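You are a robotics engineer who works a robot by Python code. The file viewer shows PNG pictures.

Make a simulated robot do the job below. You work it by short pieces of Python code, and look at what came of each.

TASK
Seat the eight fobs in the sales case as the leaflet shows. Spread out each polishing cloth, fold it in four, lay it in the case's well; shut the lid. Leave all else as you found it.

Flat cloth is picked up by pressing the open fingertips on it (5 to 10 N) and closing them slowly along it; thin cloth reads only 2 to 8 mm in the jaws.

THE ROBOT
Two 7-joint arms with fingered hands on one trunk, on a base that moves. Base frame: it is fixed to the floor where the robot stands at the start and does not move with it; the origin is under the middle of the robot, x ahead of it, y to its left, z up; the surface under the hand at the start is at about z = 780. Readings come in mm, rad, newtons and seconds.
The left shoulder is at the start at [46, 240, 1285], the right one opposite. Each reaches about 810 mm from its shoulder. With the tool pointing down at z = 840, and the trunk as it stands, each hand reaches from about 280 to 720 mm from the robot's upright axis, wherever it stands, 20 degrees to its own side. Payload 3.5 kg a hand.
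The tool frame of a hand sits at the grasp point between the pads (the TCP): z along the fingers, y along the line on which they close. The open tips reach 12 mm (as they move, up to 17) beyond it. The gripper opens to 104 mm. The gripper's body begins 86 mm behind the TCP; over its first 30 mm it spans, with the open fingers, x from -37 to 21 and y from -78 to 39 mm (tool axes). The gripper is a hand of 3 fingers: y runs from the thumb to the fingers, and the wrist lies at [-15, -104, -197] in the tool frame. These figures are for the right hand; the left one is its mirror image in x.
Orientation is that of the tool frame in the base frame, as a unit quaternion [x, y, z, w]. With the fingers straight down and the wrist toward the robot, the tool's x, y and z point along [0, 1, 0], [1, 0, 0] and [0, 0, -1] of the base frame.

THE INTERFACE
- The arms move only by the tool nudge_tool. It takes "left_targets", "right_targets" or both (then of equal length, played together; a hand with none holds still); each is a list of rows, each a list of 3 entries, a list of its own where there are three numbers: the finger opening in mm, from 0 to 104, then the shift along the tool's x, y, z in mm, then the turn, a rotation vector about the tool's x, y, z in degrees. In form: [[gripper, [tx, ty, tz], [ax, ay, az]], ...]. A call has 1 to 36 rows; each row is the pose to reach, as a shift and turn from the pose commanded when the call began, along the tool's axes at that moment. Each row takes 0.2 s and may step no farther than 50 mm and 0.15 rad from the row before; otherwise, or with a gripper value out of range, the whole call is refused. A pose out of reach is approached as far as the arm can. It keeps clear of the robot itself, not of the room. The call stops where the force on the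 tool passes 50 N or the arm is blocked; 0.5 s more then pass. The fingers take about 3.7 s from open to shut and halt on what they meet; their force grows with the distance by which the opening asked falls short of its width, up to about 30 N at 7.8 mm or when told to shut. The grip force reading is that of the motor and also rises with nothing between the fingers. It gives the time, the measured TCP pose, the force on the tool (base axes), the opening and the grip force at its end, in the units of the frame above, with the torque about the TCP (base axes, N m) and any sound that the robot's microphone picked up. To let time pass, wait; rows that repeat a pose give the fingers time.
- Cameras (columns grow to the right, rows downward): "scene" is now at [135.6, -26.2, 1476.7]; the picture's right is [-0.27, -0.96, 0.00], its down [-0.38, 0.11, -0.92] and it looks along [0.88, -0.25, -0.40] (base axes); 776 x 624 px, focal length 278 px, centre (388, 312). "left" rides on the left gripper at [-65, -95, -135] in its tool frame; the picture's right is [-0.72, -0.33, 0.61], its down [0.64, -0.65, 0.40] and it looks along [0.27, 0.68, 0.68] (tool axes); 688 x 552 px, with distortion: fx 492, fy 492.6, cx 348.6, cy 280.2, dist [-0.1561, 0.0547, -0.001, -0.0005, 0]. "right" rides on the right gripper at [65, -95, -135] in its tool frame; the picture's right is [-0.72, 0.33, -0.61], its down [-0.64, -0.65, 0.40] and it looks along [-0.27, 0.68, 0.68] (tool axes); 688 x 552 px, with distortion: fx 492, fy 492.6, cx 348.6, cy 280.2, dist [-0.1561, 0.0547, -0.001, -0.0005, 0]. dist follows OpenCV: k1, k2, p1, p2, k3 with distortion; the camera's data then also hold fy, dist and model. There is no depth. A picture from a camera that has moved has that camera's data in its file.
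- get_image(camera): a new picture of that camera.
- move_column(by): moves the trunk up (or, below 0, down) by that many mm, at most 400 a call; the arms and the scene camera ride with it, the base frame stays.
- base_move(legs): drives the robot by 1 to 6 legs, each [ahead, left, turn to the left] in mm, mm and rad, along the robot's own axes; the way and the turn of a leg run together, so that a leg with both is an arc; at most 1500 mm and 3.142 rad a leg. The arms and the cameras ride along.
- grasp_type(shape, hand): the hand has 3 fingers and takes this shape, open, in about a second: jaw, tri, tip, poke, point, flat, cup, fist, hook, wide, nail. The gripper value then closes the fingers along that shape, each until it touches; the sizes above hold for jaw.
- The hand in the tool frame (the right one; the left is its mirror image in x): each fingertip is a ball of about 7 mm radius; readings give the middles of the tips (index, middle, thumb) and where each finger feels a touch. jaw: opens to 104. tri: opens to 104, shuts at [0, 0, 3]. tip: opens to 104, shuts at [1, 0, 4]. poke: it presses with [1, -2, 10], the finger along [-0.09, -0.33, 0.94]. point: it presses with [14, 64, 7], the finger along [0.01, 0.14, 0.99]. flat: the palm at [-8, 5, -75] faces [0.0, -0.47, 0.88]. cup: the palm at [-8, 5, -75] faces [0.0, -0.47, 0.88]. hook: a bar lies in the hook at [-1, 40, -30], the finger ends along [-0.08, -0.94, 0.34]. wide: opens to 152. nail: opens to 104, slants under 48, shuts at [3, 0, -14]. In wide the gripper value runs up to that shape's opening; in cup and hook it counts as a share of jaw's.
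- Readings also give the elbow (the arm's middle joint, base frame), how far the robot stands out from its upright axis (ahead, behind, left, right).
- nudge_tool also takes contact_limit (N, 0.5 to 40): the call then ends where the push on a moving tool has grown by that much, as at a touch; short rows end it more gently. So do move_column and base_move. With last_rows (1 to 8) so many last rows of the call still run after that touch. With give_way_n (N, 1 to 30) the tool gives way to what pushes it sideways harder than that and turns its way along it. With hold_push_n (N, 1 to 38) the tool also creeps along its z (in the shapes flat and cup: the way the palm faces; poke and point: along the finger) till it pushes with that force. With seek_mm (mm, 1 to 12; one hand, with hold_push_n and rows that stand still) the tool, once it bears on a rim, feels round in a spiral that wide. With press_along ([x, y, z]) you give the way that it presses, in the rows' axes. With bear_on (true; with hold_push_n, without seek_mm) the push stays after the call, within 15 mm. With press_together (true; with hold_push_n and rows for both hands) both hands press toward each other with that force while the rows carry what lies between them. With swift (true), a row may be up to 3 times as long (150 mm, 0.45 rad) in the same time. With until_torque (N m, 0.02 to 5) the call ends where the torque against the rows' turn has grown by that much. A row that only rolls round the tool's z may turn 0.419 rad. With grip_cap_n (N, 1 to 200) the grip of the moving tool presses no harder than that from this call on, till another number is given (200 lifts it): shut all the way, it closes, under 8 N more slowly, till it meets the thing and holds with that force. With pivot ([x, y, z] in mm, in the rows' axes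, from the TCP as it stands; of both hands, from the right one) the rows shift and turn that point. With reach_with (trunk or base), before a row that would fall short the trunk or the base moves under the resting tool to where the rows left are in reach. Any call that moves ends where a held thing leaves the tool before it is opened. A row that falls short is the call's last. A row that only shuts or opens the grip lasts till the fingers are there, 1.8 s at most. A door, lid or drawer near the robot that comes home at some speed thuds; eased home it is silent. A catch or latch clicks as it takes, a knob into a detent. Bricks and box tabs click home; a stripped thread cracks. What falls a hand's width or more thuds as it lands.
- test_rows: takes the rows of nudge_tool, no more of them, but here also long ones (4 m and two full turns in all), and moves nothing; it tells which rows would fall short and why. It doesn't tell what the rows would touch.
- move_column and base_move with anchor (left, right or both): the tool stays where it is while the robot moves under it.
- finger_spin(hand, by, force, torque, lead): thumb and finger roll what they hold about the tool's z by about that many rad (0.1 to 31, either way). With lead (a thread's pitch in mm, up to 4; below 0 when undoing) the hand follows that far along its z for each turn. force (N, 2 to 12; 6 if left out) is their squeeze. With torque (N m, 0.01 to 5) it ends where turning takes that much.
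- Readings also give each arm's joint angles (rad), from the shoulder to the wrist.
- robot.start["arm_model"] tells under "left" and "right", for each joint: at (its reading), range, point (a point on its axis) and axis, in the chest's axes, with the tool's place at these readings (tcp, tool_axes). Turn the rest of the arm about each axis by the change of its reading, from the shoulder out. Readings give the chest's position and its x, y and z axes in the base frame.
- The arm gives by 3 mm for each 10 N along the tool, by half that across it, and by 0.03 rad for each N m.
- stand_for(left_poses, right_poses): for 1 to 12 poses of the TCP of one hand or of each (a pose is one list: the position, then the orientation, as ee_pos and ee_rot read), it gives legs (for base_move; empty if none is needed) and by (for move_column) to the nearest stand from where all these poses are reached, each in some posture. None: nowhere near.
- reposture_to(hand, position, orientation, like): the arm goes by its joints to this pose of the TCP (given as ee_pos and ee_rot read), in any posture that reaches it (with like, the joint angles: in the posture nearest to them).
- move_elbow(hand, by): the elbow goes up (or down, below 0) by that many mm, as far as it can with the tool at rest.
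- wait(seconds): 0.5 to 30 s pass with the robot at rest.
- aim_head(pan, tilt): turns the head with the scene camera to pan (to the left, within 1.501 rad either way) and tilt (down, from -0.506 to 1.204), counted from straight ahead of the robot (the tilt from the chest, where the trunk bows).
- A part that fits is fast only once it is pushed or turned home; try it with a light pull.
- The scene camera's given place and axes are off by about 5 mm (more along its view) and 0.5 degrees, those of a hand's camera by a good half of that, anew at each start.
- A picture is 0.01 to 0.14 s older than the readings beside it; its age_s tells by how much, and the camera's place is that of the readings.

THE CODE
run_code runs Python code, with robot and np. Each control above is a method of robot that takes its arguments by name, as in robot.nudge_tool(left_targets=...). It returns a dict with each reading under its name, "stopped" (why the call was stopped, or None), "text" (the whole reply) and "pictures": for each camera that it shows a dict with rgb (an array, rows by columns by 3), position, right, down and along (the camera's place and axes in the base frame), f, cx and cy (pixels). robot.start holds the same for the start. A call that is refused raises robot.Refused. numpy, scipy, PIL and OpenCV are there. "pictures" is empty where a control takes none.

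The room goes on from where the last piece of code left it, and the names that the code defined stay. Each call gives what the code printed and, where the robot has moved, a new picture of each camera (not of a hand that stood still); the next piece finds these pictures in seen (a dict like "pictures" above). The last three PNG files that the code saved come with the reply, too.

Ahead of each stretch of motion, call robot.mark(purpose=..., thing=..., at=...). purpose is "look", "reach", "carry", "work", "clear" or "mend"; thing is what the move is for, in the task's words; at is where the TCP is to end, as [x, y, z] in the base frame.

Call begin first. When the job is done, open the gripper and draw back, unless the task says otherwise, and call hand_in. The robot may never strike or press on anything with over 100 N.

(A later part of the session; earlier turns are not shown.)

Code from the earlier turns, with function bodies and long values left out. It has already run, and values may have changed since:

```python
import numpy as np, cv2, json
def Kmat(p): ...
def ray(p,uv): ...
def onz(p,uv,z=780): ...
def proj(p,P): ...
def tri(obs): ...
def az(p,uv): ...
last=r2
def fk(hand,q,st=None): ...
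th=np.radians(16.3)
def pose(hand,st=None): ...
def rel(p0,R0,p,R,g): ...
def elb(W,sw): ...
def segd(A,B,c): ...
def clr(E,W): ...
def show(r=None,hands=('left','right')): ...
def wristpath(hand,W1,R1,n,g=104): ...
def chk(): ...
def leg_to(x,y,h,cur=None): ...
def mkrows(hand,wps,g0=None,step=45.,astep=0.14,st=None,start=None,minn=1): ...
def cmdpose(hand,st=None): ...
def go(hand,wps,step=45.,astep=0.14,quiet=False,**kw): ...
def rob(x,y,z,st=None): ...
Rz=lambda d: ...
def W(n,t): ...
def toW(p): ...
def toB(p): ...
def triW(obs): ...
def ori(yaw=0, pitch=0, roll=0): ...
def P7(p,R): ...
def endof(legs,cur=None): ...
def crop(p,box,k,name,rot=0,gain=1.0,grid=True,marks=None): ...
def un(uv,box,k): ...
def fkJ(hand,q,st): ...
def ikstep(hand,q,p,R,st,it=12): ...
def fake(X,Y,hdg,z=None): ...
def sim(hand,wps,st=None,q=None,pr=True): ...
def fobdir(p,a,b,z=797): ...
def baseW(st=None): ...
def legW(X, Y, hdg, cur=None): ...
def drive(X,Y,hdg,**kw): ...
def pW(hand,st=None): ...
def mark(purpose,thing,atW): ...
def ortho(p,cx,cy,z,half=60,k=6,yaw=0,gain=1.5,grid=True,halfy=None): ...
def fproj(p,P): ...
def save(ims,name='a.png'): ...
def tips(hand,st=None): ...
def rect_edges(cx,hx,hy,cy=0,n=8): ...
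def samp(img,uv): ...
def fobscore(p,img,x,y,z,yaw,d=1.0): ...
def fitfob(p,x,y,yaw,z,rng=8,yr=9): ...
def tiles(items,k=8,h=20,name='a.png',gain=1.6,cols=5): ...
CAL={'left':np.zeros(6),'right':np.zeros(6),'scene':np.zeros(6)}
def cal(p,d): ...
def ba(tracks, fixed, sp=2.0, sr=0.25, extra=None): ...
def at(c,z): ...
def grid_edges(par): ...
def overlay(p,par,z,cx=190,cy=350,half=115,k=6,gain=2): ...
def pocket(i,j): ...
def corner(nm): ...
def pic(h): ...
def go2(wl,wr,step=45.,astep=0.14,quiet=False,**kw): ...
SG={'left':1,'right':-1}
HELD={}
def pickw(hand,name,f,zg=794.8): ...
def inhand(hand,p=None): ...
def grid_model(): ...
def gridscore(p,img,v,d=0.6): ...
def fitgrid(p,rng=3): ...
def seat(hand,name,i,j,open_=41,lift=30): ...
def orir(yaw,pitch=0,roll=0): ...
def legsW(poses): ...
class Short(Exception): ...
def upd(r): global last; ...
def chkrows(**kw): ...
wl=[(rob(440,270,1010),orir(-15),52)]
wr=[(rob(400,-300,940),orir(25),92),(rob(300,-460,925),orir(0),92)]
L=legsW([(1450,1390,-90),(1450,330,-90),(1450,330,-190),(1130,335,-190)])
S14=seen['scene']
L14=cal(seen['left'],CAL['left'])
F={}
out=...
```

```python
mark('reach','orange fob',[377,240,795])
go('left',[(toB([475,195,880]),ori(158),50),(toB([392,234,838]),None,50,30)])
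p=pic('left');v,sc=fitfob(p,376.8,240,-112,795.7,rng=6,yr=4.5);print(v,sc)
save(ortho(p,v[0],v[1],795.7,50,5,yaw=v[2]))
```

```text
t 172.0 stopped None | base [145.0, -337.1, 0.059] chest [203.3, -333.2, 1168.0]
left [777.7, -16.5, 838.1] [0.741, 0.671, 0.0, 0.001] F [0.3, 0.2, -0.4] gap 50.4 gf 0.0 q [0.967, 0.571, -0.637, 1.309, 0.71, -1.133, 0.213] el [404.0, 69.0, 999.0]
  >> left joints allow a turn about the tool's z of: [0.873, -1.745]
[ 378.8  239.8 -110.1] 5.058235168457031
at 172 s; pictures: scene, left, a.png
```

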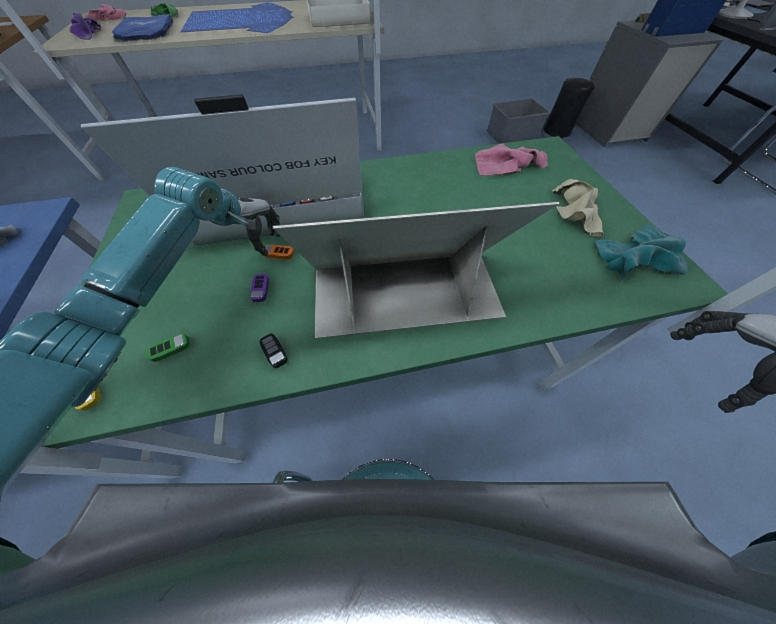

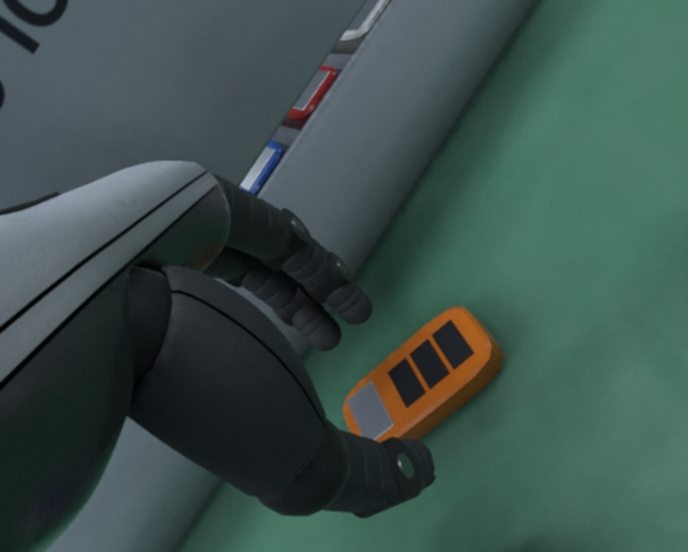

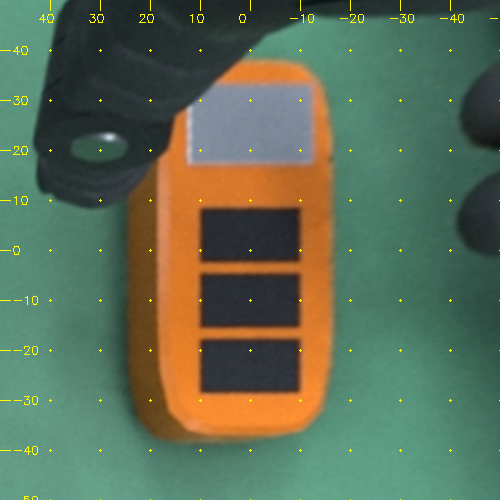

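```python
ok=pickw('left','orange',v)
if ok:
    mark('carry','orange fob',[141,335,855]);w=pW('left')
    go('left',[(toB([w[0]+8,w[1]-3,822]),None,24,20),(toB([485,185,875]),None,24),(toB([620,130,950]),ori(165),24)])
st=fake(1085,-40,205)
wp=[(toB([700,200,900]),ori(202)),(toB([657,224,795]),None),(toB([640,190,860]),None),(toB([400,-60,830]),ori(170)),(toB([400,-60,795]),None),(toB([484,194,850]),ori(173)),(toB([484,194,795]),None),(toB([400,-115,830]),ori(170)),(toB([660,-125,850]),ori(299)),(toB([660,-125,795]),None),(toB([400,-170,830]),ori(250)),(toB([600,14,850]),ori(197)),(toB([600,14,795]),None)]
q,out=sim('right',wp,st,q=[0.5,1.0,0.0,2.3,1.3,-1.5,0.3])
```

```text
t 174.5 stopped None | base [145.0, -337.1, 0.059] chest [203.6, -333.3, 1167.9]
left [791.8, -20.0, 794.6] [0.731, 0.683, 0.0, 0.001] F [0.5, -1.0, -0.7] gap 33.2 gf 9.9 q [0.96, 0.492, -0.656, 1.143, 0.658, -1.012, 0.197] el [412.0, 48.0, 990.0]
  >> left_mean force: [0.36, -0.94, -0.28]
  >> left_touch: [[-5.9, 17.2, 3.6], [11.3, 16.8, 3.4], [0.4, -16.7, 1.7]]
  >> right_mean force: [-0.24, 0.35, -0.26]
  >> left joints allow a turn about the tool's z of: [0.698, -1.396]
t 176.2 stopped stopped in row 6 (left hand): the held thing left the tool; the commanded pose is now the measured one | base [145.1, -337.1, 0.059] chest [203.8, -333.4, 1168.3]
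left [646.4, 7.1, 890.1] [0.724, 0.69, 0.001, -0.001] F [0.3, -0.5, -0.5] gap 22.0 gf 0.0 q [0.66, 0.955, -0.468, 1.995, 0.791, -1.318, 0.522] el [304.0, 153.0, 1015.0]
  >> left joints allow a turn about the tool's z of: [3.316, -1.047]
  >> stopped in row 6 (left hand): the held thing left the tool; the commanded pose is now the measured one
  tcp [700. 200. 900.] q [-0.52, 0.4, 1.0, 2.5, 1.1, -1.53, -0.07] E [996. 338. 947.] W [ 753.  298. 1079.] err 44 0.10
  tcp [657. 224. 795.] q [-0.5, 0.25, 0.74, 2.37, 0.78, -1.27, -0.25] E [1019.  297.  926.] W [748. 277. 992.] err 0 0.00
  tcp [640. 190. 860.] q [-0.36, 0.39, 0.72, 2.5, 0.78, -1.52, -0.01] E [962. 314. 918.] W [ 728.  246. 1056.] err 4 0.01
  tcp [400. -60. 830.] q [0.78, 0.11, -0.2, 1.42, -0.22, -1.53, 0.72] E [723.  88. 936.] W [ 505.  -63. 1027.] err 0 0.00
  tcp [400. -60. 795.] q [0.74, 0.11, -0.21, 1.35, -0.23, -1.43, 0.75] E [731.  91. 929.] W [505. -63. 992.] err 0 0.00
  tcp [484. 194. 850.] q [0.18, 0.51, 0.35, 2.06, 0.29, -1.6, 0.41] E [819. 274. 907.] W [ 589.  196. 1047.] err 0 0.00
  tcp [484. 194. 795.] q [0.1, 0.45, 0.33, 1.96, 0.23, -1.42, 0.41] E [843. 267. 897.] W [589. 196. 992.] err 0 0.00
  tcp [ 400. -115.  830.] q [0.87, 0.01, -0.25, 1.25, -0.3, -1.49, 0.79] E [718.  49. 954.] W [ 505. -118. 1027.] err 0 0.00
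  tcp [ 660. -125.  850.] q [0.63, 0.37, -0.44, 1.89, 1.15, -1.72, -0.83] E [734. 168. 922.] W [ 596.  -41. 1047.] err 0 0.00
  tcp [ 660. -125.  795.] q [0.55, 0.37, -0.47, 1.8, 1.09, -1.61, -0.95] E [753. 176. 910.] W [596. -41. 992.] err 0 0.00
  tcp [ 400. -170.  830.] q [1.1, 0.17, -0.34, 0.85, 0.78, -1.22, -0.69] E [ 663.   75. 1010.] W [ 422.  -67. 1027.] err 0 0.00
  tcp [600.  14. 850.] q [0.16, 0.39, -0.13, 2.41, 0.14, -1.73, 0.48] E [841. 234. 884.] W [ 695.   59. 1047.] err 0 0.00
  tcp [600.  14. 795.] q [0.04, 0.38, -0.16, 2.3, 0.08, -1.51, 0.48] E [873. 245. 882.] W [695.  59. 992.] err 0 0.00
at 176 s; pictures: scene, left
```

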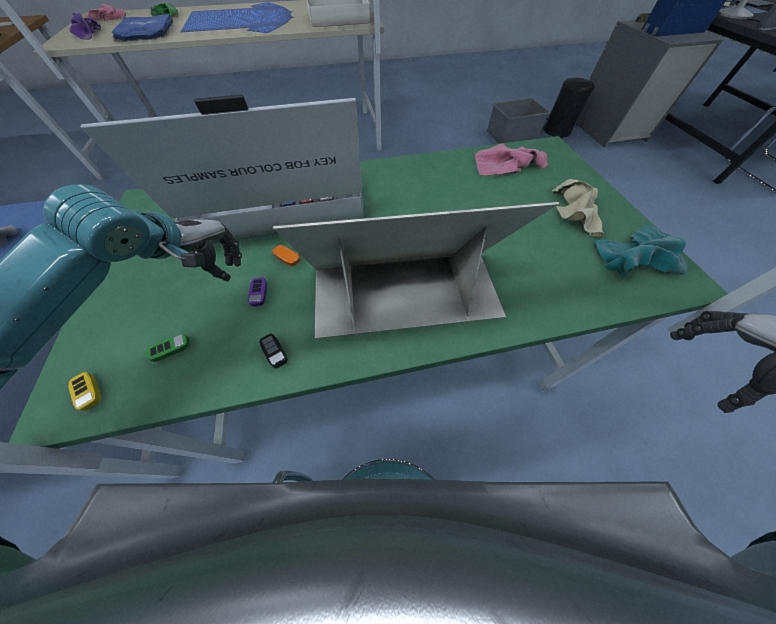

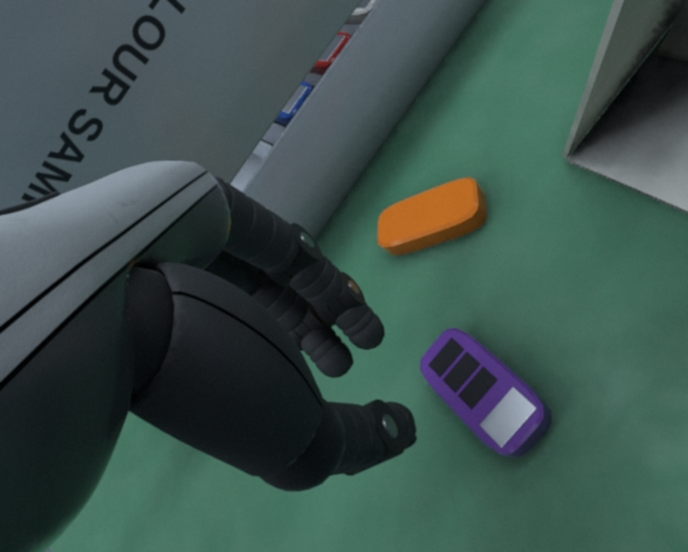

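```python
L15=pic('left');print(pW('left'),last['left_fingertips'])
F['purple']=fitfob(L15,492,190,-8,795.7,rng=14)[0];print(F['purple'])
save(ortho(L15,410,260,795.7,120,5))
```

```text
[511.1 174.6 890.1 160.9  -0.    0.2] [[-6.8, 18.7, 4.7], [10.8, 18.6, 3.7], [-0.1, -19.4, 2.5]]
[495.  189.7  -5.9]
at 176 s; pictures: a.png
```

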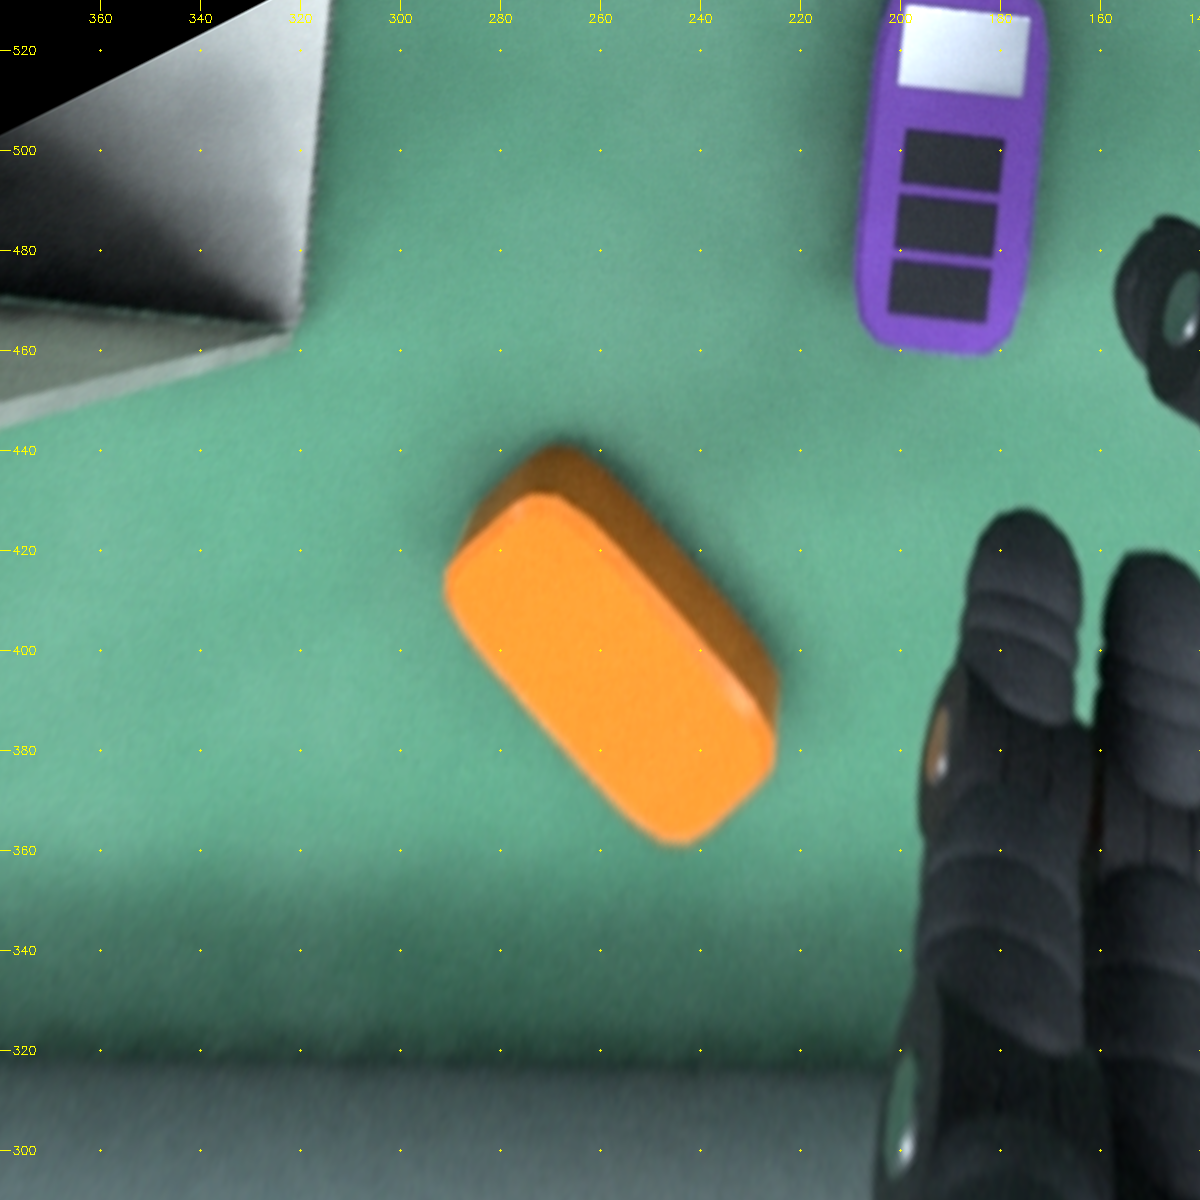

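```python
def upd(r):
    global last
    last=r
    if 'out of reach' in r['text'] or 'blocked' in r['text'] or 'bump' in r['text'] or 'left the tool' in r['text']:
        show(r);raise Short('fell short')
    return r
def pickw(hand,name,f,zg=792.9,style=None,purpose='reach'):
    sg=style or SG[hand]
    R=ori(f[2]-90*sg);c=toB([f[0],f[1],0])-R.apply([1.5*SG[hand],-0.3,0])
    mark(purpose,name+' fob',[f[0],f[1],zg])
    go(hand,[(at(c,816),R,52,20),(at(c,797),R,52,10),(at(c,zg),R,52),(at(c,zg),R,52),(at(c,zg),R,24),(at(c,zg),R,24)],grip_cap_n=9)
    HELD[hand]=795.7-pW(hand)[2];print('held',HELD[hand])
    return 28<last[hand+'_finger_gap']<38
mark('mend','orange fob',[396,258,793])
go('left',[(toB([420,238,850]),ori(133),52,35),(toB([400,255,832]),ori(132.5),52,25)],quiet=True)
p=pic('left');save(ortho(p,396.2,258.2,795.7,55,5,yaw=42.5))
```

```text
at 178 s; pictures: scene, left, a.png
```

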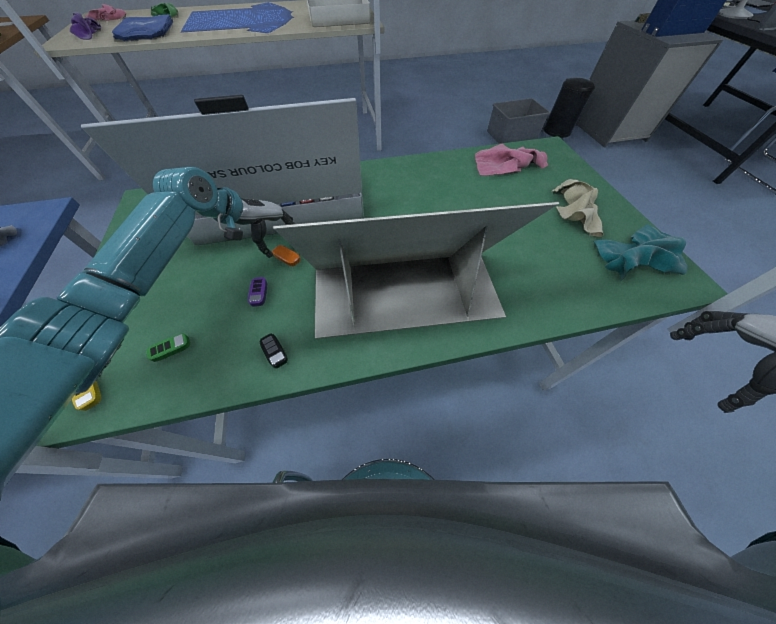

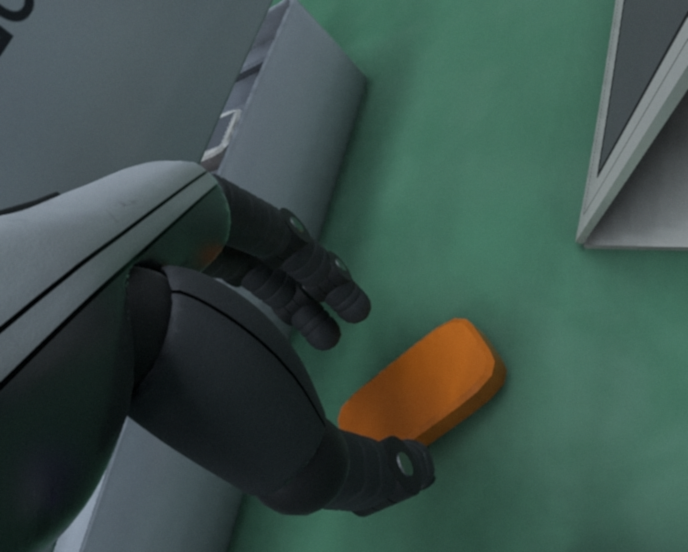

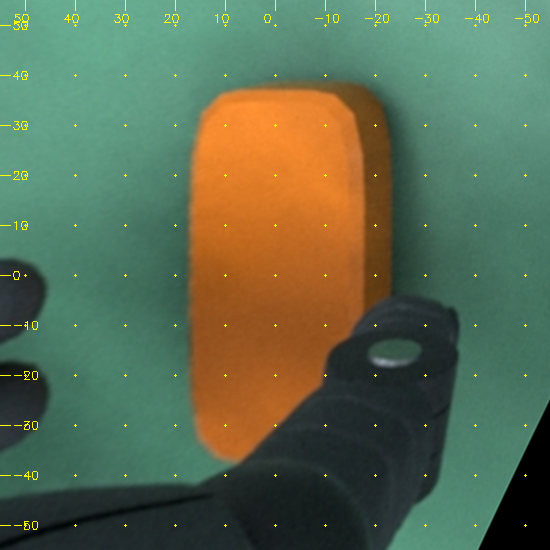

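```python
def putdown(hand,name,x,y,yaw,via,g_hold,g_open,zg,lift=45):
    R=ori(yaw);mark('carry',name+' fob',[x,y,zg])
    go(hand,via+[(toB([x,y,815]),R,g_hold,35),(toB([x,y,zg+5]),R,g_hold,9),(toB([x,y,zg+0.5]),R,g_hold,3),(toB([x,y,zg+0.5]),R,g_hold)],quiet=True)
    print('down',pW(hand),last[hand+'_wrist_force'],last[hand+'_finger_gap'])
    mark('clear',name+' fob',[x,y,zg+lift])
    go(hand,[(toB([x,y,zg+0.5]),R,g_open),(toB([x,y,zg+1]),R,g_open),(toB([x,y,zg+lift]),R,g_open,23)],quiet=True)
if pickw('left','orange',[396.4,258.0,-137.5],purpose='mend'):
    w=pW('left')
    putdown('left','orange',485,90,148,[(toB([w[0]+3,w[1]-3,825]),None,24,16),(toB([425,150,828]),ori(142),24,35)],24,50,w[2])
```

```text
t 180.0 stopped None | base [145.0, -337.1, 0.059] chest [203.5, -333.3, 1168.3]
left [779.5, -42.3, 793.3] [0.87, 0.492, -0.001, 0.0] F [-0.1, -0.7, 0.0] gap 32.5 gf 8.7 q [1.007, 0.494, -0.667, 1.03, 1.058, -1.016, -0.452] el [419.0, 49.0, 1001.0]
  >> left_mean force: [-0.06, -1.01, 0.14]
  >> left_touch: [[-5.9, 17.7, 4.1], [10.7, 17.6, 4.0], [0.1, -17.0, 3.3]]
  >> right_mean force: [-0.11, -0.16, -0.2]
  >> left joints allow a turn about the tool's z of: [0.524, -2.094]
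held 2.4000000000002046
down [484.8  90.  793.2 148.2   0.1   0.2] [0.8, -0.8, -0.7] 32.2
at 184 s; pictures: scene, left
```

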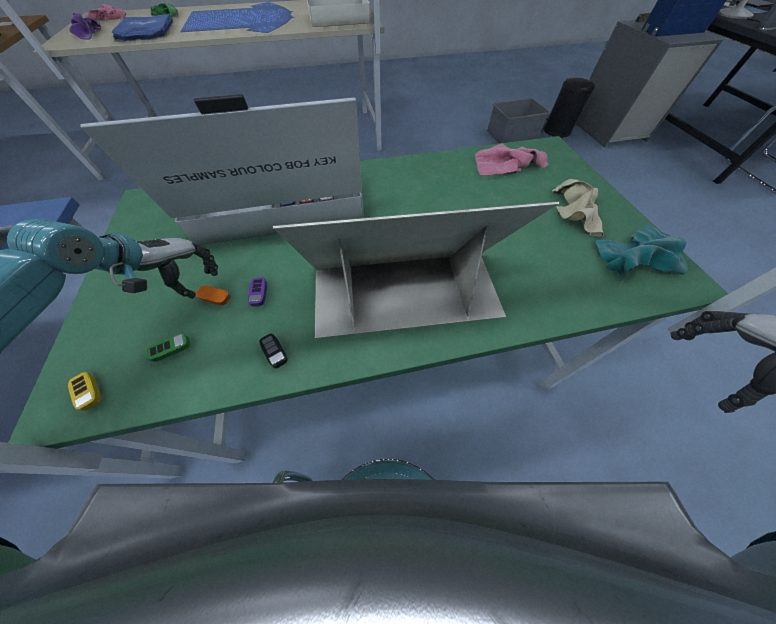

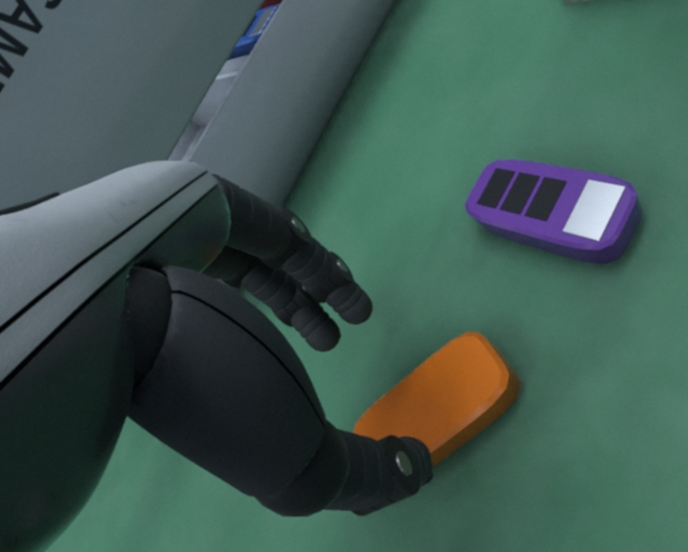

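```python
def pickl(hand,name,f,yaw,zg=792.9):
    R=ori(yaw);c=toB([f[0],f[1],0])-R.apply([2.3*SG[hand],-0.3,0])
    mark('reach',name+' fob',[f[0],f[1],zg])
    go(hand,[(at(c,816),R,92,20),(at(c,797),R,92,10),(at(c,zg),R,92),(at(c,zg),R,92),(at(c,zg),R,64),(at(c,zg),R,64)],grip_cap_n=9)
    HELD[hand]=795.7-pW(hand)[2];print('held',HELD[hand])
    return 68<last[hand+'_finger_gap']<78
F['purple']=fitfob(pic('left'),495,190,-6,795.7,rng=4,yr=0)[0];print(F['purple'])
q,out=sim('left',[(toB([500,186,840]),ori(174)),(toB([465,-62,830]),ori(172)),(toB([465,-62,793]),None),(toB([655,222,840]),ori(203)),(toB([465,-2,830]),ori(172))])
print('elbow-post',min(segd(o[0][3],o[0][5],np.array([775,-192.])) for o in out))
mark('reach','purple fob',[495,190,793])
go('left',[(toB([500,170,850]),ori(170),92,22),(toB([498,187,835]),ori(174),92,12),(toB([498,187,835]),None,92)],quiet=True)
v,sc=fitfob(pic('left'),*F['purple'],795.7,rng=4,yr=0);print(v,sc,last['left_finger_gap'])
if pickl('left','purple',v,v[2]+180):
    w=pW('left')
    putdown('left','purple',465,-62,172,[(toB([w[0],w[1],832]),None,64,16),(toB([470,-30,832]),ori(172),64,35)],64,90,w[2])
    print(toW(last['left_elbow']))
```

```text
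[495.4 190.3  -5.7]
  tcp [500. 186. 840.] q [0.62, 0.82, -0.54, 1.92, 0.52, -1.35, 0.75] E [797. -33. 982.] W [ 602.  160. 1037.] err 0 0.00
  tcp [465. -62. 830.] q [0.43, 1.21, -0.32, 1.41, 1.21, -0.84, 0.05] E [ 843. -113. 1062.] W [ 566.  -91. 1027.] err 0 0.00
  tcp [465. -62. 793.] q [0.42, 1.14, -0.35, 1.33, 1.18, -0.78, 0.0] E [ 841. -104. 1042.] W [566. -91. 990.] err 0 0.00
  tcp [655. 222. 840.] q [0.86, 0.87, -1.2, 2.42, 0.34, -1.97, 1.83] E [ 769.  -29. 1007.] W [ 757.  249. 1037.] err 0 0.00
  tcp [465.  -2. 830.] q [0.98, 1.34, -1.12, 1.56, 1.13, -0.68, 0.45] E [ 820. -116. 1109.] W [ 566.  -31. 1027.] err 0 0.00
elbow-post 83.80801174966017
[495.1 189.8  -5.9] 4.8319244384765625 91.3
t 188.4 stopped None | base [145.0, -337.1, 0.059] chest [203.7, -333.3, 1167.8]
left [666.4, -4.4, 792.7] [0.641, 0.767, 0.001, 0.0] F [0.2, -1.3, 0.6] gap 71.4 gf 8.7 q [0.571, 0.759, -0.565, 1.817, 0.433, -1.239, 0.737] el [309.0, 111.0, 964.0]
  >> left_mean force: [0.18, -1.2, 0.61]
  >> left_touch: [[-4.9, 38.1, 3.9], [9.1, 38.5, 4.1], [0.0, -36.7, 3.0]]
  >> right_mean force: [-0.11, 0.05, 0.07]
  >> left joints allow a turn about the tool's z of: [2.269, -2.618]
held 3.0000000000001137
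down [465.8 -62.4 792.6 172.2  -0.2  -0.1] [-0.1, -1.3, 1.1] 71.4
[ 844.1 -113.3 1062. ]
at 193 s; pictures: scene, left
```

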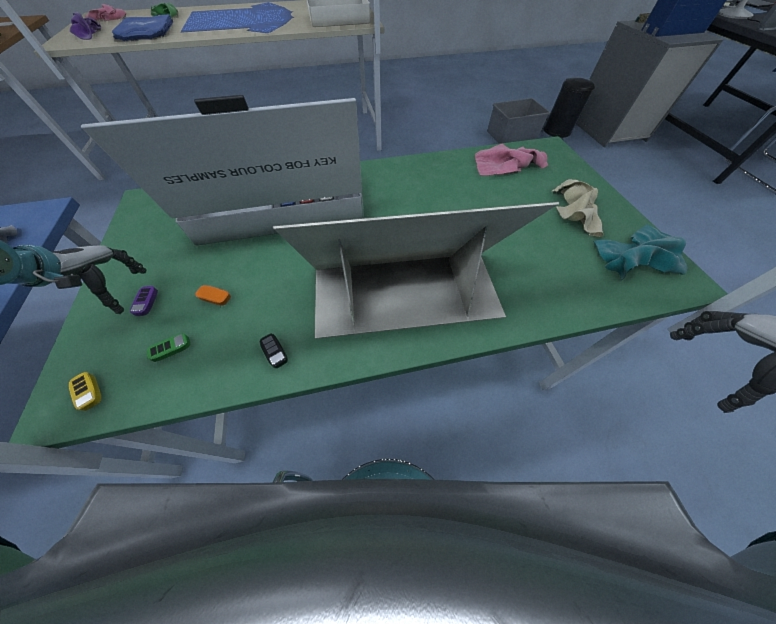

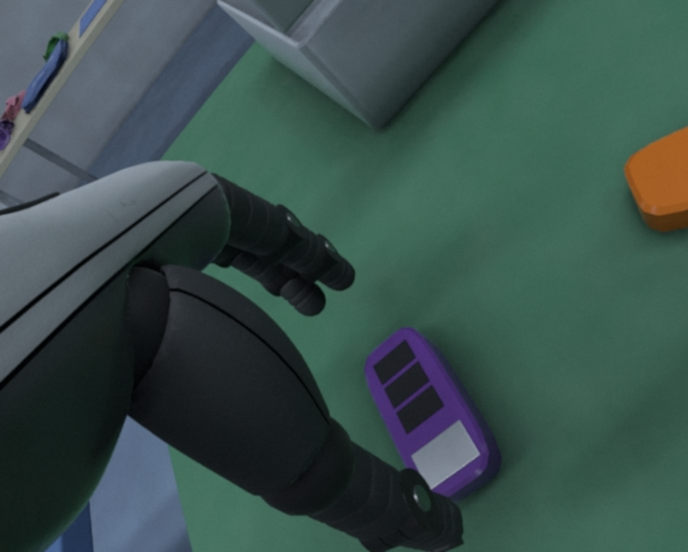

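```python
st=fake(1110,-50,205)
wp=[(rob(430,-250,900,st),ori(205)),(toB([655,222,835]),ori(203)),(toB([657,224,793]),None),(toB([465,-2,830]),ori(172)),(toB([465,-2,793]),None),(toB([600,14,835]),ori(287)),(toB([600,14,793]),None),(toB([465,-122,830]),ori(172)),(toB([465,-122,793]),None),(toB([660,-125,835]),ori(299)),(toB([660,-125,793]),None),(toB([465,-180,830]),ori(258)),(toB([465,-180,793]),None)]
q,out=sim('right',wp,st)
print(min(segd(o[0][3],o[0][5],np.array([601,316.])) for o in out))
q,out=sim('right',wp,st,q=[0.5,0.9,-0.1,2.2,0.8,-1.5,0.5])
print(min(segd(o[0][3],o[0][5],np.array([601,316.])) for o in out))
```

```text
tcp [615.  -5. 900.] q [1.45, 1.22, -1.56, 2.42, 0.69, -1.28, 1.34] E [ 709.  331. 1130.] W [ 703.   53. 1097.] err 0 0.00
  tcp [655. 222. 835.] q [1.22, 1.99, -1.82, 2.36, 0.43, -0.46, 1.11] E [ 898.  433. 1208.] W [ 745.  277. 1032.] err 0 0.00
  tcp [657. 224. 793.] q [1.36, 1.91, -2.06, 2.28, 0.19, -0.45, 1.26] E [ 883.  433. 1180.] W [747. 279. 990.] err 0 0.00
  tcp [465.  -2. 830.] q [1.58, 0.89, -1.83, 1.75, 0.72, -1.24, 1.71] E [ 658.  245. 1127.] W [ 571.   -2. 1027.] err 0 0.00
  tcp [465.  -2. 793.] q [1.51, 0.86, -1.85, 1.68, 0.66, -1.18, 1.76] E [ 658.  236. 1110.] W [570.  -2. 990.] err 0 0.00
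  tcp [600.  14. 835.] q [1.78, 1.16, -2.08, 1.8, 2.15, -0.74, -1.2] E [ 695.  316. 1158.] W [ 555.  109. 1032.] err 0 0.00
  tcp [600.  14. 793.] q [1.66, 1.11, -2.08, 1.72, 2.19, -0.66, -1.3] E [ 688.  304. 1141.] W [555. 109. 990.] err 0 0.00
  tcp [ 465. -122.  830.] q [1.6, 0.52, -1.84, 1.47, 0.81, -1.3, 1.77] E [ 638.  133. 1122.] W [ 570. -122. 1027.] err 0 0.00
  tcp [ 465. -122.  793.] q [1.53, 0.48, -1.86, 1.4, 0.76, -1.23, 1.8] E [ 642.  125. 1102.] W [ 571. -122.  990.] err 0 0.00
  tcp [ 660. -125.  835.] q [1.76, 0.75, -2.06, 1.8, 2.07, -0.63, -0.98] E [ 643.  204. 1159.] W [ 596.  -41. 1032.] err 0 0.00
  tcp [ 660. -125.  793.] q [1.66, 0.71, -2.07, 1.72, 2.07, -0.58, -1.05] E [ 643.  195. 1134.] W [596. -41. 990.] err 0 0.00
  tcp [ 465. -180.  830.] q [1.69, 0.47, -2.04, 1.06, 2.22, -0.56, -0.68] E [ 637.  122. 1140.] W [ 472.  -75. 1027.] err 0 0.00
  tcp [ 465. -180.  793.] q [1.59, 0.44, -2.0, 0.97, 2.23, -0.54, -0.76] E [ 641.  112. 1113.] W [472. -75. 990.] err 0 0.00
77.9435129048073
  tcp [615.  -5. 900.] q [0.43, 0.78, -0.33, 2.42, 0.53, -1.7, 0.76] E [774. 286. 960.] W [ 703.   53. 1097.] err 0 0.00
  tcp [655. 222. 835.] q [-0.86, 0.76, 0.78, 2.36, 0.9, -0.96, 0.21] E [ 993.  406. 1042.] W [ 745.  277. 1032.] err 0 0.00
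  tcp [657. 224. 793.] q [-0.83, 0.74, 0.64, 2.28, 0.81, -0.85, 0.18] E [ 996.  400. 1030.] W [747. 279. 990.] err 0 0.00
  tcp [465.  -2. 830.] q [0.62, 0.47, -0.36, 1.75, 0.09, -1.61, 0.89] E [752. 190. 933.] W [ 571.   -2. 1027.] err 0 0.00
  tcp [465.  -2. 793.] q [0.57, 0.46, -0.37, 1.68, 0.06, -1.51, 0.91] E [763. 191. 925.] W [571.  -2. 990.] err 0 0.00
  tcp [600.  14. 835.] q [0.57, 0.95, -0.45, 1.8, 1.56, -1.36, -1.0] E [ 749.  309. 1005.] W [ 555.  109. 1032.] err 0 0.00
  tcp [600.  14. 793.] q [0.52, 0.91, -0.48, 1.72, 1.52, -1.3, -1.08] E [757. 303. 990.] W [555. 109. 990.] err 0 0.00
  tcp [ 465. -122.  830.] q [0.83, 0.21, -0.55, 1.47, -0.05, -1.62, 1.0] E [731.  93. 948.] W [ 570. -122. 1027.] err 0 0.00
  tcp [ 465. -122.  793.] q [0.79, 0.21, -0.56, 1.4, -0.07, -1.52, 1.03] E [740.  95. 940.] W [ 571. -122.  990.] err 0 0.00
  tcp [ 660. -125.  835.] q [0.82, 0.63, -0.77, 1.79, 1.39, -1.4, -0.84] E [713. 207. 976.] W [ 596.  -41. 1032.] err 0 0.00
  tcp [ 660. -125.  793.] q [0.76, 0.61, -0.79, 1.72, 1.35, -1.33, -0.92] E [724. 207. 964.] W [596. -41. 990.] err 0 0.00
  tcp [ 465. -180.  830.] q [1.09, 0.36, -0.72, 1.06, 1.12, -1.16, -0.6] E [ 679.  113. 1011.] W [ 472.  -75. 1027.] err 0 0.00
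  tcp [ 465. -180.  793.] q [1.06, 0.33, -0.72, 0.97, 1.12, -1.08, -0.68] E [ 686.  106. 1001.] W [472. -75. 990.] err 0 0.00
110.99784698665346
at 193 s; pictures: none, as the robot has not moved
```

```python
mark('clear','purple fob',[780,0,838])
drive(1400,440,169)
mark('reach','black fob',[657,224,793])
wl=[(rob(450,380,915),orir(10),60),(rob(335,450,925),orir(10),60)];wr=[(rob(430,-270,900),orir(0),92)]
print(chkrows(left_targets=mkrows('left',wl)),chkrows(right_targets=mkrows('right',wr)))
go2(wl,wr)
e=last['right_elbow'][2]
if e>1030: upd(robot.move_elbow(hand='right',by=float(990-e)));show(hands=['right'])
drive(1115,-50,205)
print(pW('left'),pW('right'),toW(last['left_elbow']),toW(last['right_elbow']))
```

```text
t 195.8 stopped None | base [-129.9, -497.5, 0.091] chest [-74.0, -490.6, 1168.6]
base W [1397.8  441.   168.9]
['every row is in reach'] ['every row is in reach']
t 198.4 stopped None | base [-130.1, -497.6, 0.091] chest [-74.4, -491.0, 1168.7]
left [162.2, -19.2, 925.7] [0.608, 0.794, 0.001, 0.001] F [0.2, 0.0, -0.4] gap 60.9 gf 0.2 q [0.515, 2.189, -0.981, 2.421, 0.609, -0.414, 1.45] el [-142.0, 5.0, 1317.0]
right [322.8, -727.8, 899.8] [0.674, 0.739, 0.001, -0.001] F [-0.5, 0.0, 0.0] gap 92.0 gf 0.0 q [1.48, 1.307, -1.59, 2.409, 0.712, -1.201, 1.279] el [98.0, -1001.0, 1139.0]
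  >> left joints allow a turn about the tool's z of: [5.411, -0.349]
  >> right joints allow a turn about the tool's z of: [1.745, -4.014]
t 200.4 stopped None | base [-130.1, -497.6, 0.091] chest [-74.6, -490.9, 1168.6]
right [322.6, -727.9, 900.4] [0.674, 0.738, 0.001, -0.001] F [-0.1, 0.6, -0.1] gap 92.0 gf 0.0 q [0.394, 0.922, -0.297, 2.41, 0.621, -1.585, 0.798] el [61.0, -956.0, 988.0]
t 203.8 stopped None | base [-15.5, 57.4, 0.734] chest [29.4, 97.9, 1168.6]
base W [1132.3  -59.4 -154.2]
[1020.7 -610.3  925.2 -144.5   -0.     0.1] [ 623.1   -2.3  900.2 -154.4   -0.     0.1] [1312.4 -528.4 1317. ] [788.4 302.  988. ]
at 204 s; pictures: scene, right, left
```

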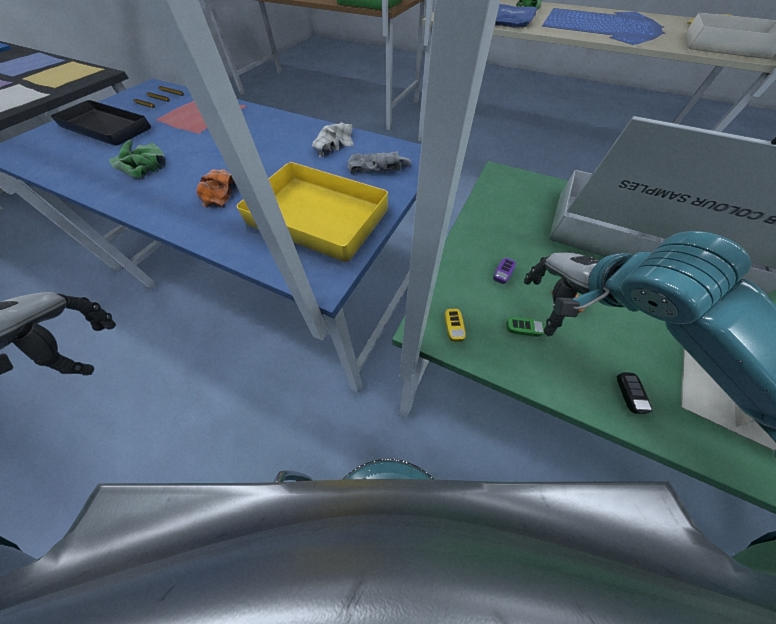

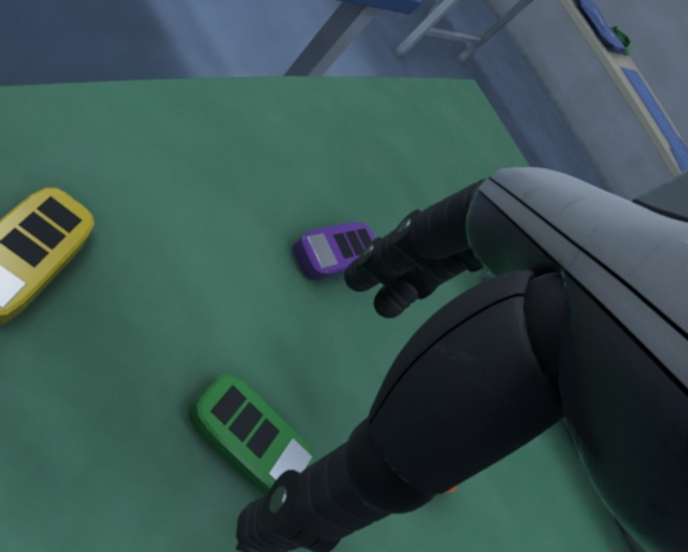

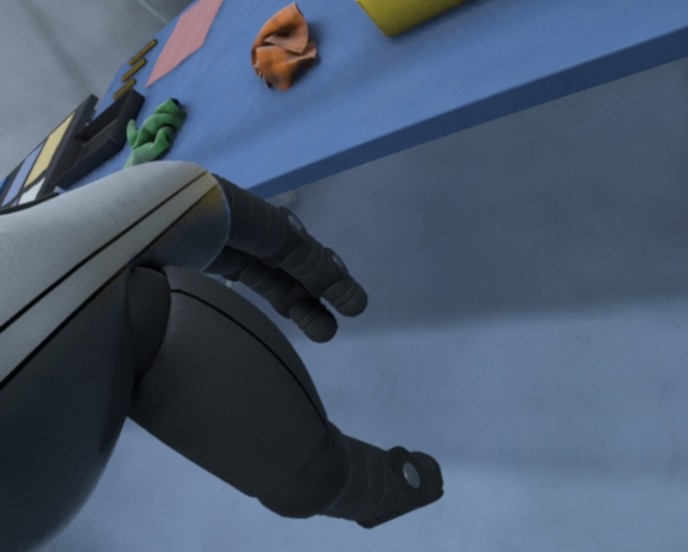

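```python
p=pic('right')
F['green']=fitfob(p,600,13,107,795.7,rng=10)[0];F['yellow']=fitfob(p,662,-123,29,795.7,rng=10)[0];print(F,fitfob(p,465,-62,-8,795.7,rng=8))
mark('reach','black fob',[657,224,793])
go('right',[(toB([655,190,850]),ori(203),92),(toB([658,222,833]),None,92,25)],quiet=True)
v,sc=fitfob(pic('right'),657,224,23,795.7,rng=8,yr=4.5);print(v,sc);assert sc>1.5
if pickl('right','black',v,v[2]+180):
    w=pW('right')
    putdown('right','black',465,-2,172,[(toB([w[0],w[1],834]),None,64,16),(toB([540,70,836]),ori(183),64,35)],64,92,w[2])
    mark('reach','green fob',[*F['green'][:2],793])
    go('right',[(toB([F['green'][0],F['green'][1],836]),ori(F['green'][2]+180),92)],quiet=True)
    print(toW(last['right_elbow']))
    vg,sc=fitfob(pic('right'),*F['green'],795.7,rng=6,yr=4.5);print(vg,sc)
```

```text
{'purple': array([495.4, 190.3,  -5.7]), 'black': array([656.7, 223.6,  22.9]), 'orange': array([ 376.8,  240. , -112.3]), 'green': array([600.5,  11.3, 106.9]), 'yellow': array([ 660.9, -128.7,   28.4])} (array([459.8, -65.9,  -7.1]), np.float64(2.5235884189605713))
[654.6 222.6  22. ] 5.562991142272949
t 208.7 stopped None | base [-15.5, 57.9, 0.734] chest [29.3, 99.0, 1168.3]
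right [520.4, -77.4, 792.9] [0.438, 0.899, 0.002, 0.001] F [-0.2, 1.2, 1.8] gap 71.8 gf 9.1 q [-0.744, 0.695, 0.663, 2.217, 0.859, -0.908, 0.103] el [227.0, -326.0, 1011.0]
  >> left_mean force: [0.1, -0.44, -0.23]
  >> right_mean force: [-0.55, 0.25, 1.04]
  >> right_touch: [[2.4, 38.7, 4.1], [-9.9, 40.1, 6.5], [0.7, -37.0, 2.9]]
  >> right joints allow a turn about the tool's z of: [4.887, -3.491]
held 2.800000000000182
down [464.7  -1.6 793.2 172.2  -0.    0. ] [0.6, 0.0, 3.2] 71.8
[ 763.7  292.5 1004. ]
[600.   11.1 107.3] 6.624890327453613
at 217 s; pictures: scene, right
```

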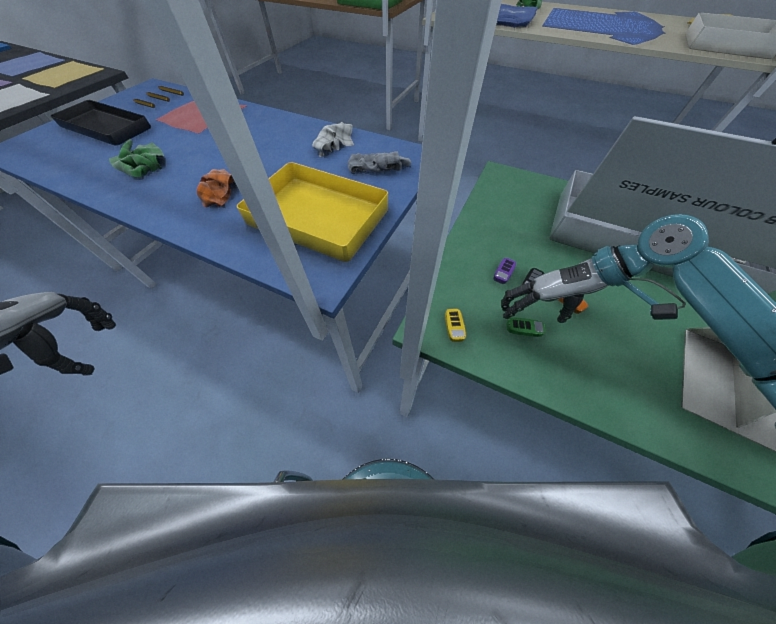

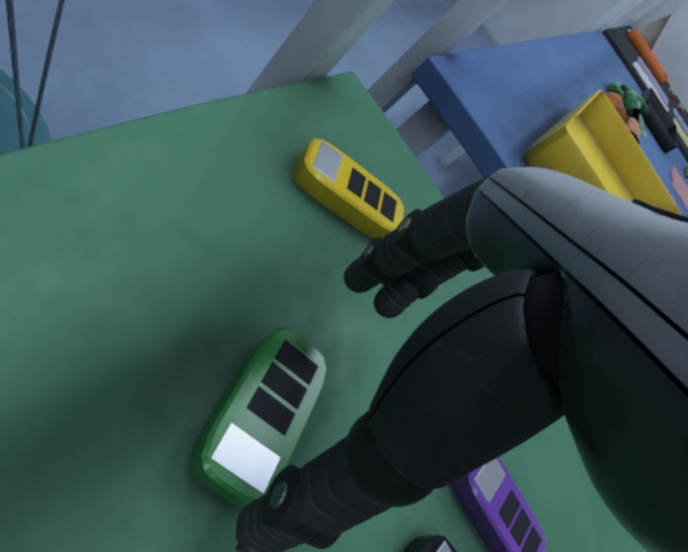

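```python
p=pic('right');print(toW(onz(p,[(353,72),(440,195),(0,155)],780)))
if pickl('right','green',vg,vg[2]+180):
    w=pW('right')
    putdown('right','green',463,-126,172,[(toB([w[0],w[1],834]),None,64,16),(toB([490,-112,836]),ori(180),64,35)],64,90,w[2])
    mark('reach','yellow fob',[*F['yellow'][:2],793])
    go('right',[(toB([F['yellow'][0],F['yellow'][1],840]),ori(F['yellow'][2]+270),52)],quiet=True)
    print(toW(last['right_elbow']),last['right_finger_gap'])
    vy,sc=fitfob(pic('right'),*F['yellow'],795.7,rng=6,yr=4.5);print(vy,sc);assert sc>2.5
    if pickw('right','yellow',vy,style=1):
        w=pW('right')
        putdown('right','yellow',466,-186,261,[(toB([w[0],w[1],834]),None,24,16),(toB([490,-180,836]),ori(263),24,35)],24,44,w[2])
```

```text
[[ 745.8 -236.1  780. ]
 [ 624.8 -233.   780. ]
 [ 748.9   37.2  780. ]]
t 219.5 stopped None | base [-15.5, 57.9, 0.734] chest [29.4, 98.8, 1168.5]
right [512.9, 137.9, 793.1] [-0.288, 0.958, 0.0, -0.002] F [-0.4, 0.1, 0.4] gap 71.0 gf 9.4 q [0.511, 0.897, -0.422, 1.656, 1.529, -1.346, -1.138] el [428.0, -173.0, 989.0]
  >> left_mean force: [0.26, 0.05, -0.05]
  >> right_mean force: [-0.52, -0.1, 0.36]
  >> right_touch: [[4.8, 36.5, 4.2], [-9.5, 37.9, 5.6], [-0.2, -37.2, 3.2]]
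  >> right joints allow a turn about the tool's z of: [2.967, -2.443]
held 2.6000000000001364
down [ 462.6 -126.3  793.3  172.3   -0.    -0.2] [-0.7, -0.2, -0.8] 70.0
[731.  194.8 974. ] 52.1
[ 659.9 -126.6   28.6] 5.693662643432617
t 231.7 stopped None | base [-15.5, 57.9, 0.734] chest [29.5, 98.9, 1168.1]
right [417.6, 252.9, 793.0] [-0.381, 0.925, 0.001, -0.001] F [-0.6, -0.1, 0.4] gap 33.2 gf 9.5 q [0.73, 0.618, -0.703, 1.688, 1.356, -1.375, -0.976] el [429.0, -79.0, 961.0]
  >> left_mean force: [0.72, -0.34, -0.52]
  >> right_mean force: [-0.46, -0.12, 0.47]
  >> right_touch: [[5.7, 18.2, 4.6], [-10.6, 18.2, 4.0], [0.4, -16.9, 3.0]]
  >> right joints allow a turn about the tool's z of: [2.618, -2.618]
held 2.700000000000159
down [ 465.6 -186.2  793.   -99.1   -0.1   -0.3] [-0.1, 0.0, 0.0] 32.9
at 236 s; pictures: scene, right
```

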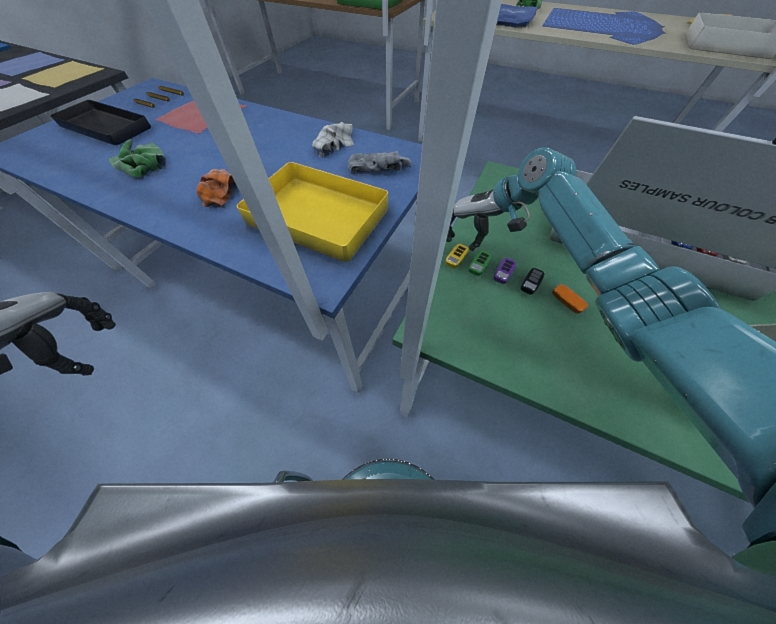

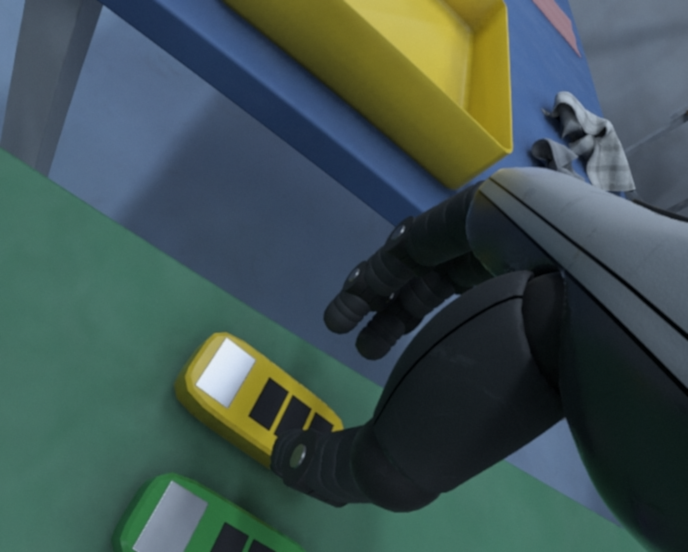

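```python
mark('clear','yellow fob',toW(rob(450,-230,960)))
go('right',[(toB([480,-160,900]),ori(255),48),(rob(450,-230,960),orir(25),48)],quiet=True)
mark('reach','yellow fob, from the front',[466,-186,900])
drive(1490,60,188)
go('left',[(rob(440,300,1000),orir(-15),60)])
e=last['left_elbow'][2]
if e>1060: upd(robot.move_elbow(hand='left',by=float(1020-e)));show(hands=['left'])
print(last['stands out'])
L=legsW([(1490,60,90),(1480,1390,90),(890,1980,180),(0,1980,180),(-600,1380,270)]);print(np.round(L,2).tolist())
upd(robot.base_move(legs=L));show(hands=[]);print(baseW())
```

```text
t 240.8 stopped None | base [-317.9, -156.5, 0.434] chest [-266.3, -132.5, 1168.2]
base W [1482.5   61.  -171.4]
t 242.2 stopped None | base [-318.2, -156.7, 0.434] chest [-266.8, -132.4, 1168.7]
left [-45.3, 300.6, 1000.4] [0.644, 0.765, -0.002, 0.0] F [0.1, -0.5, -0.9] gap 60.9 gf 0.0 q [-0.066, 2.402, -0.049, 2.309, 1.312, -0.298, 1.03] el [-366.0, 312.0, 1375.0]
  >> left joints allow a turn about the tool's z of: [0.0, -2.269]
t 244.7 stopped None | base [-318.2, -156.6, 0.434] chest [-266.3, -132.3, 1168.1]
left [-45.0, 300.7, 1000.2] [0.644, 0.765, -0.002, 0.001] F [0.6, -0.8, -0.4] gap 60.9 gf 0.2 q [-1.04, 1.705, 1.307, 2.311, 1.283, -1.093, 0.696] el [-415.0, 389.0, 1183.0]
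right [183.5, -177.6, 959.9] [0.342, 0.94, -0.001, 0.0] F [-0.6, 0.1, -0.3] gap 47.9 gf 0.2 q [0.731, 0.929, -0.398, 2.321, 1.004, -1.546, 0.464] el [65.0, -502.0, 1020.0]
  >> left hand out of reach, approached as far as the arm can: row 1
Traceback (most recent call last):
  File "code54", line 8, in <module>
    if e>1060: upd(robot.move_elbow(hand='left',by=float(1020-e)));show(hands=['left'])
               ~~~^^^^^^^^^^^^^^^^^^^^^^^^^^^^^^^^^^^^^^^^^^^^^^^^
  File "code47", line 6, in upd
    show(r);raise Short('fell short')
            ^^^^^^^^^^^^^^^^^^^^^^^^^
Short: fell short
at 245 s; pictures: scene, right, left
```

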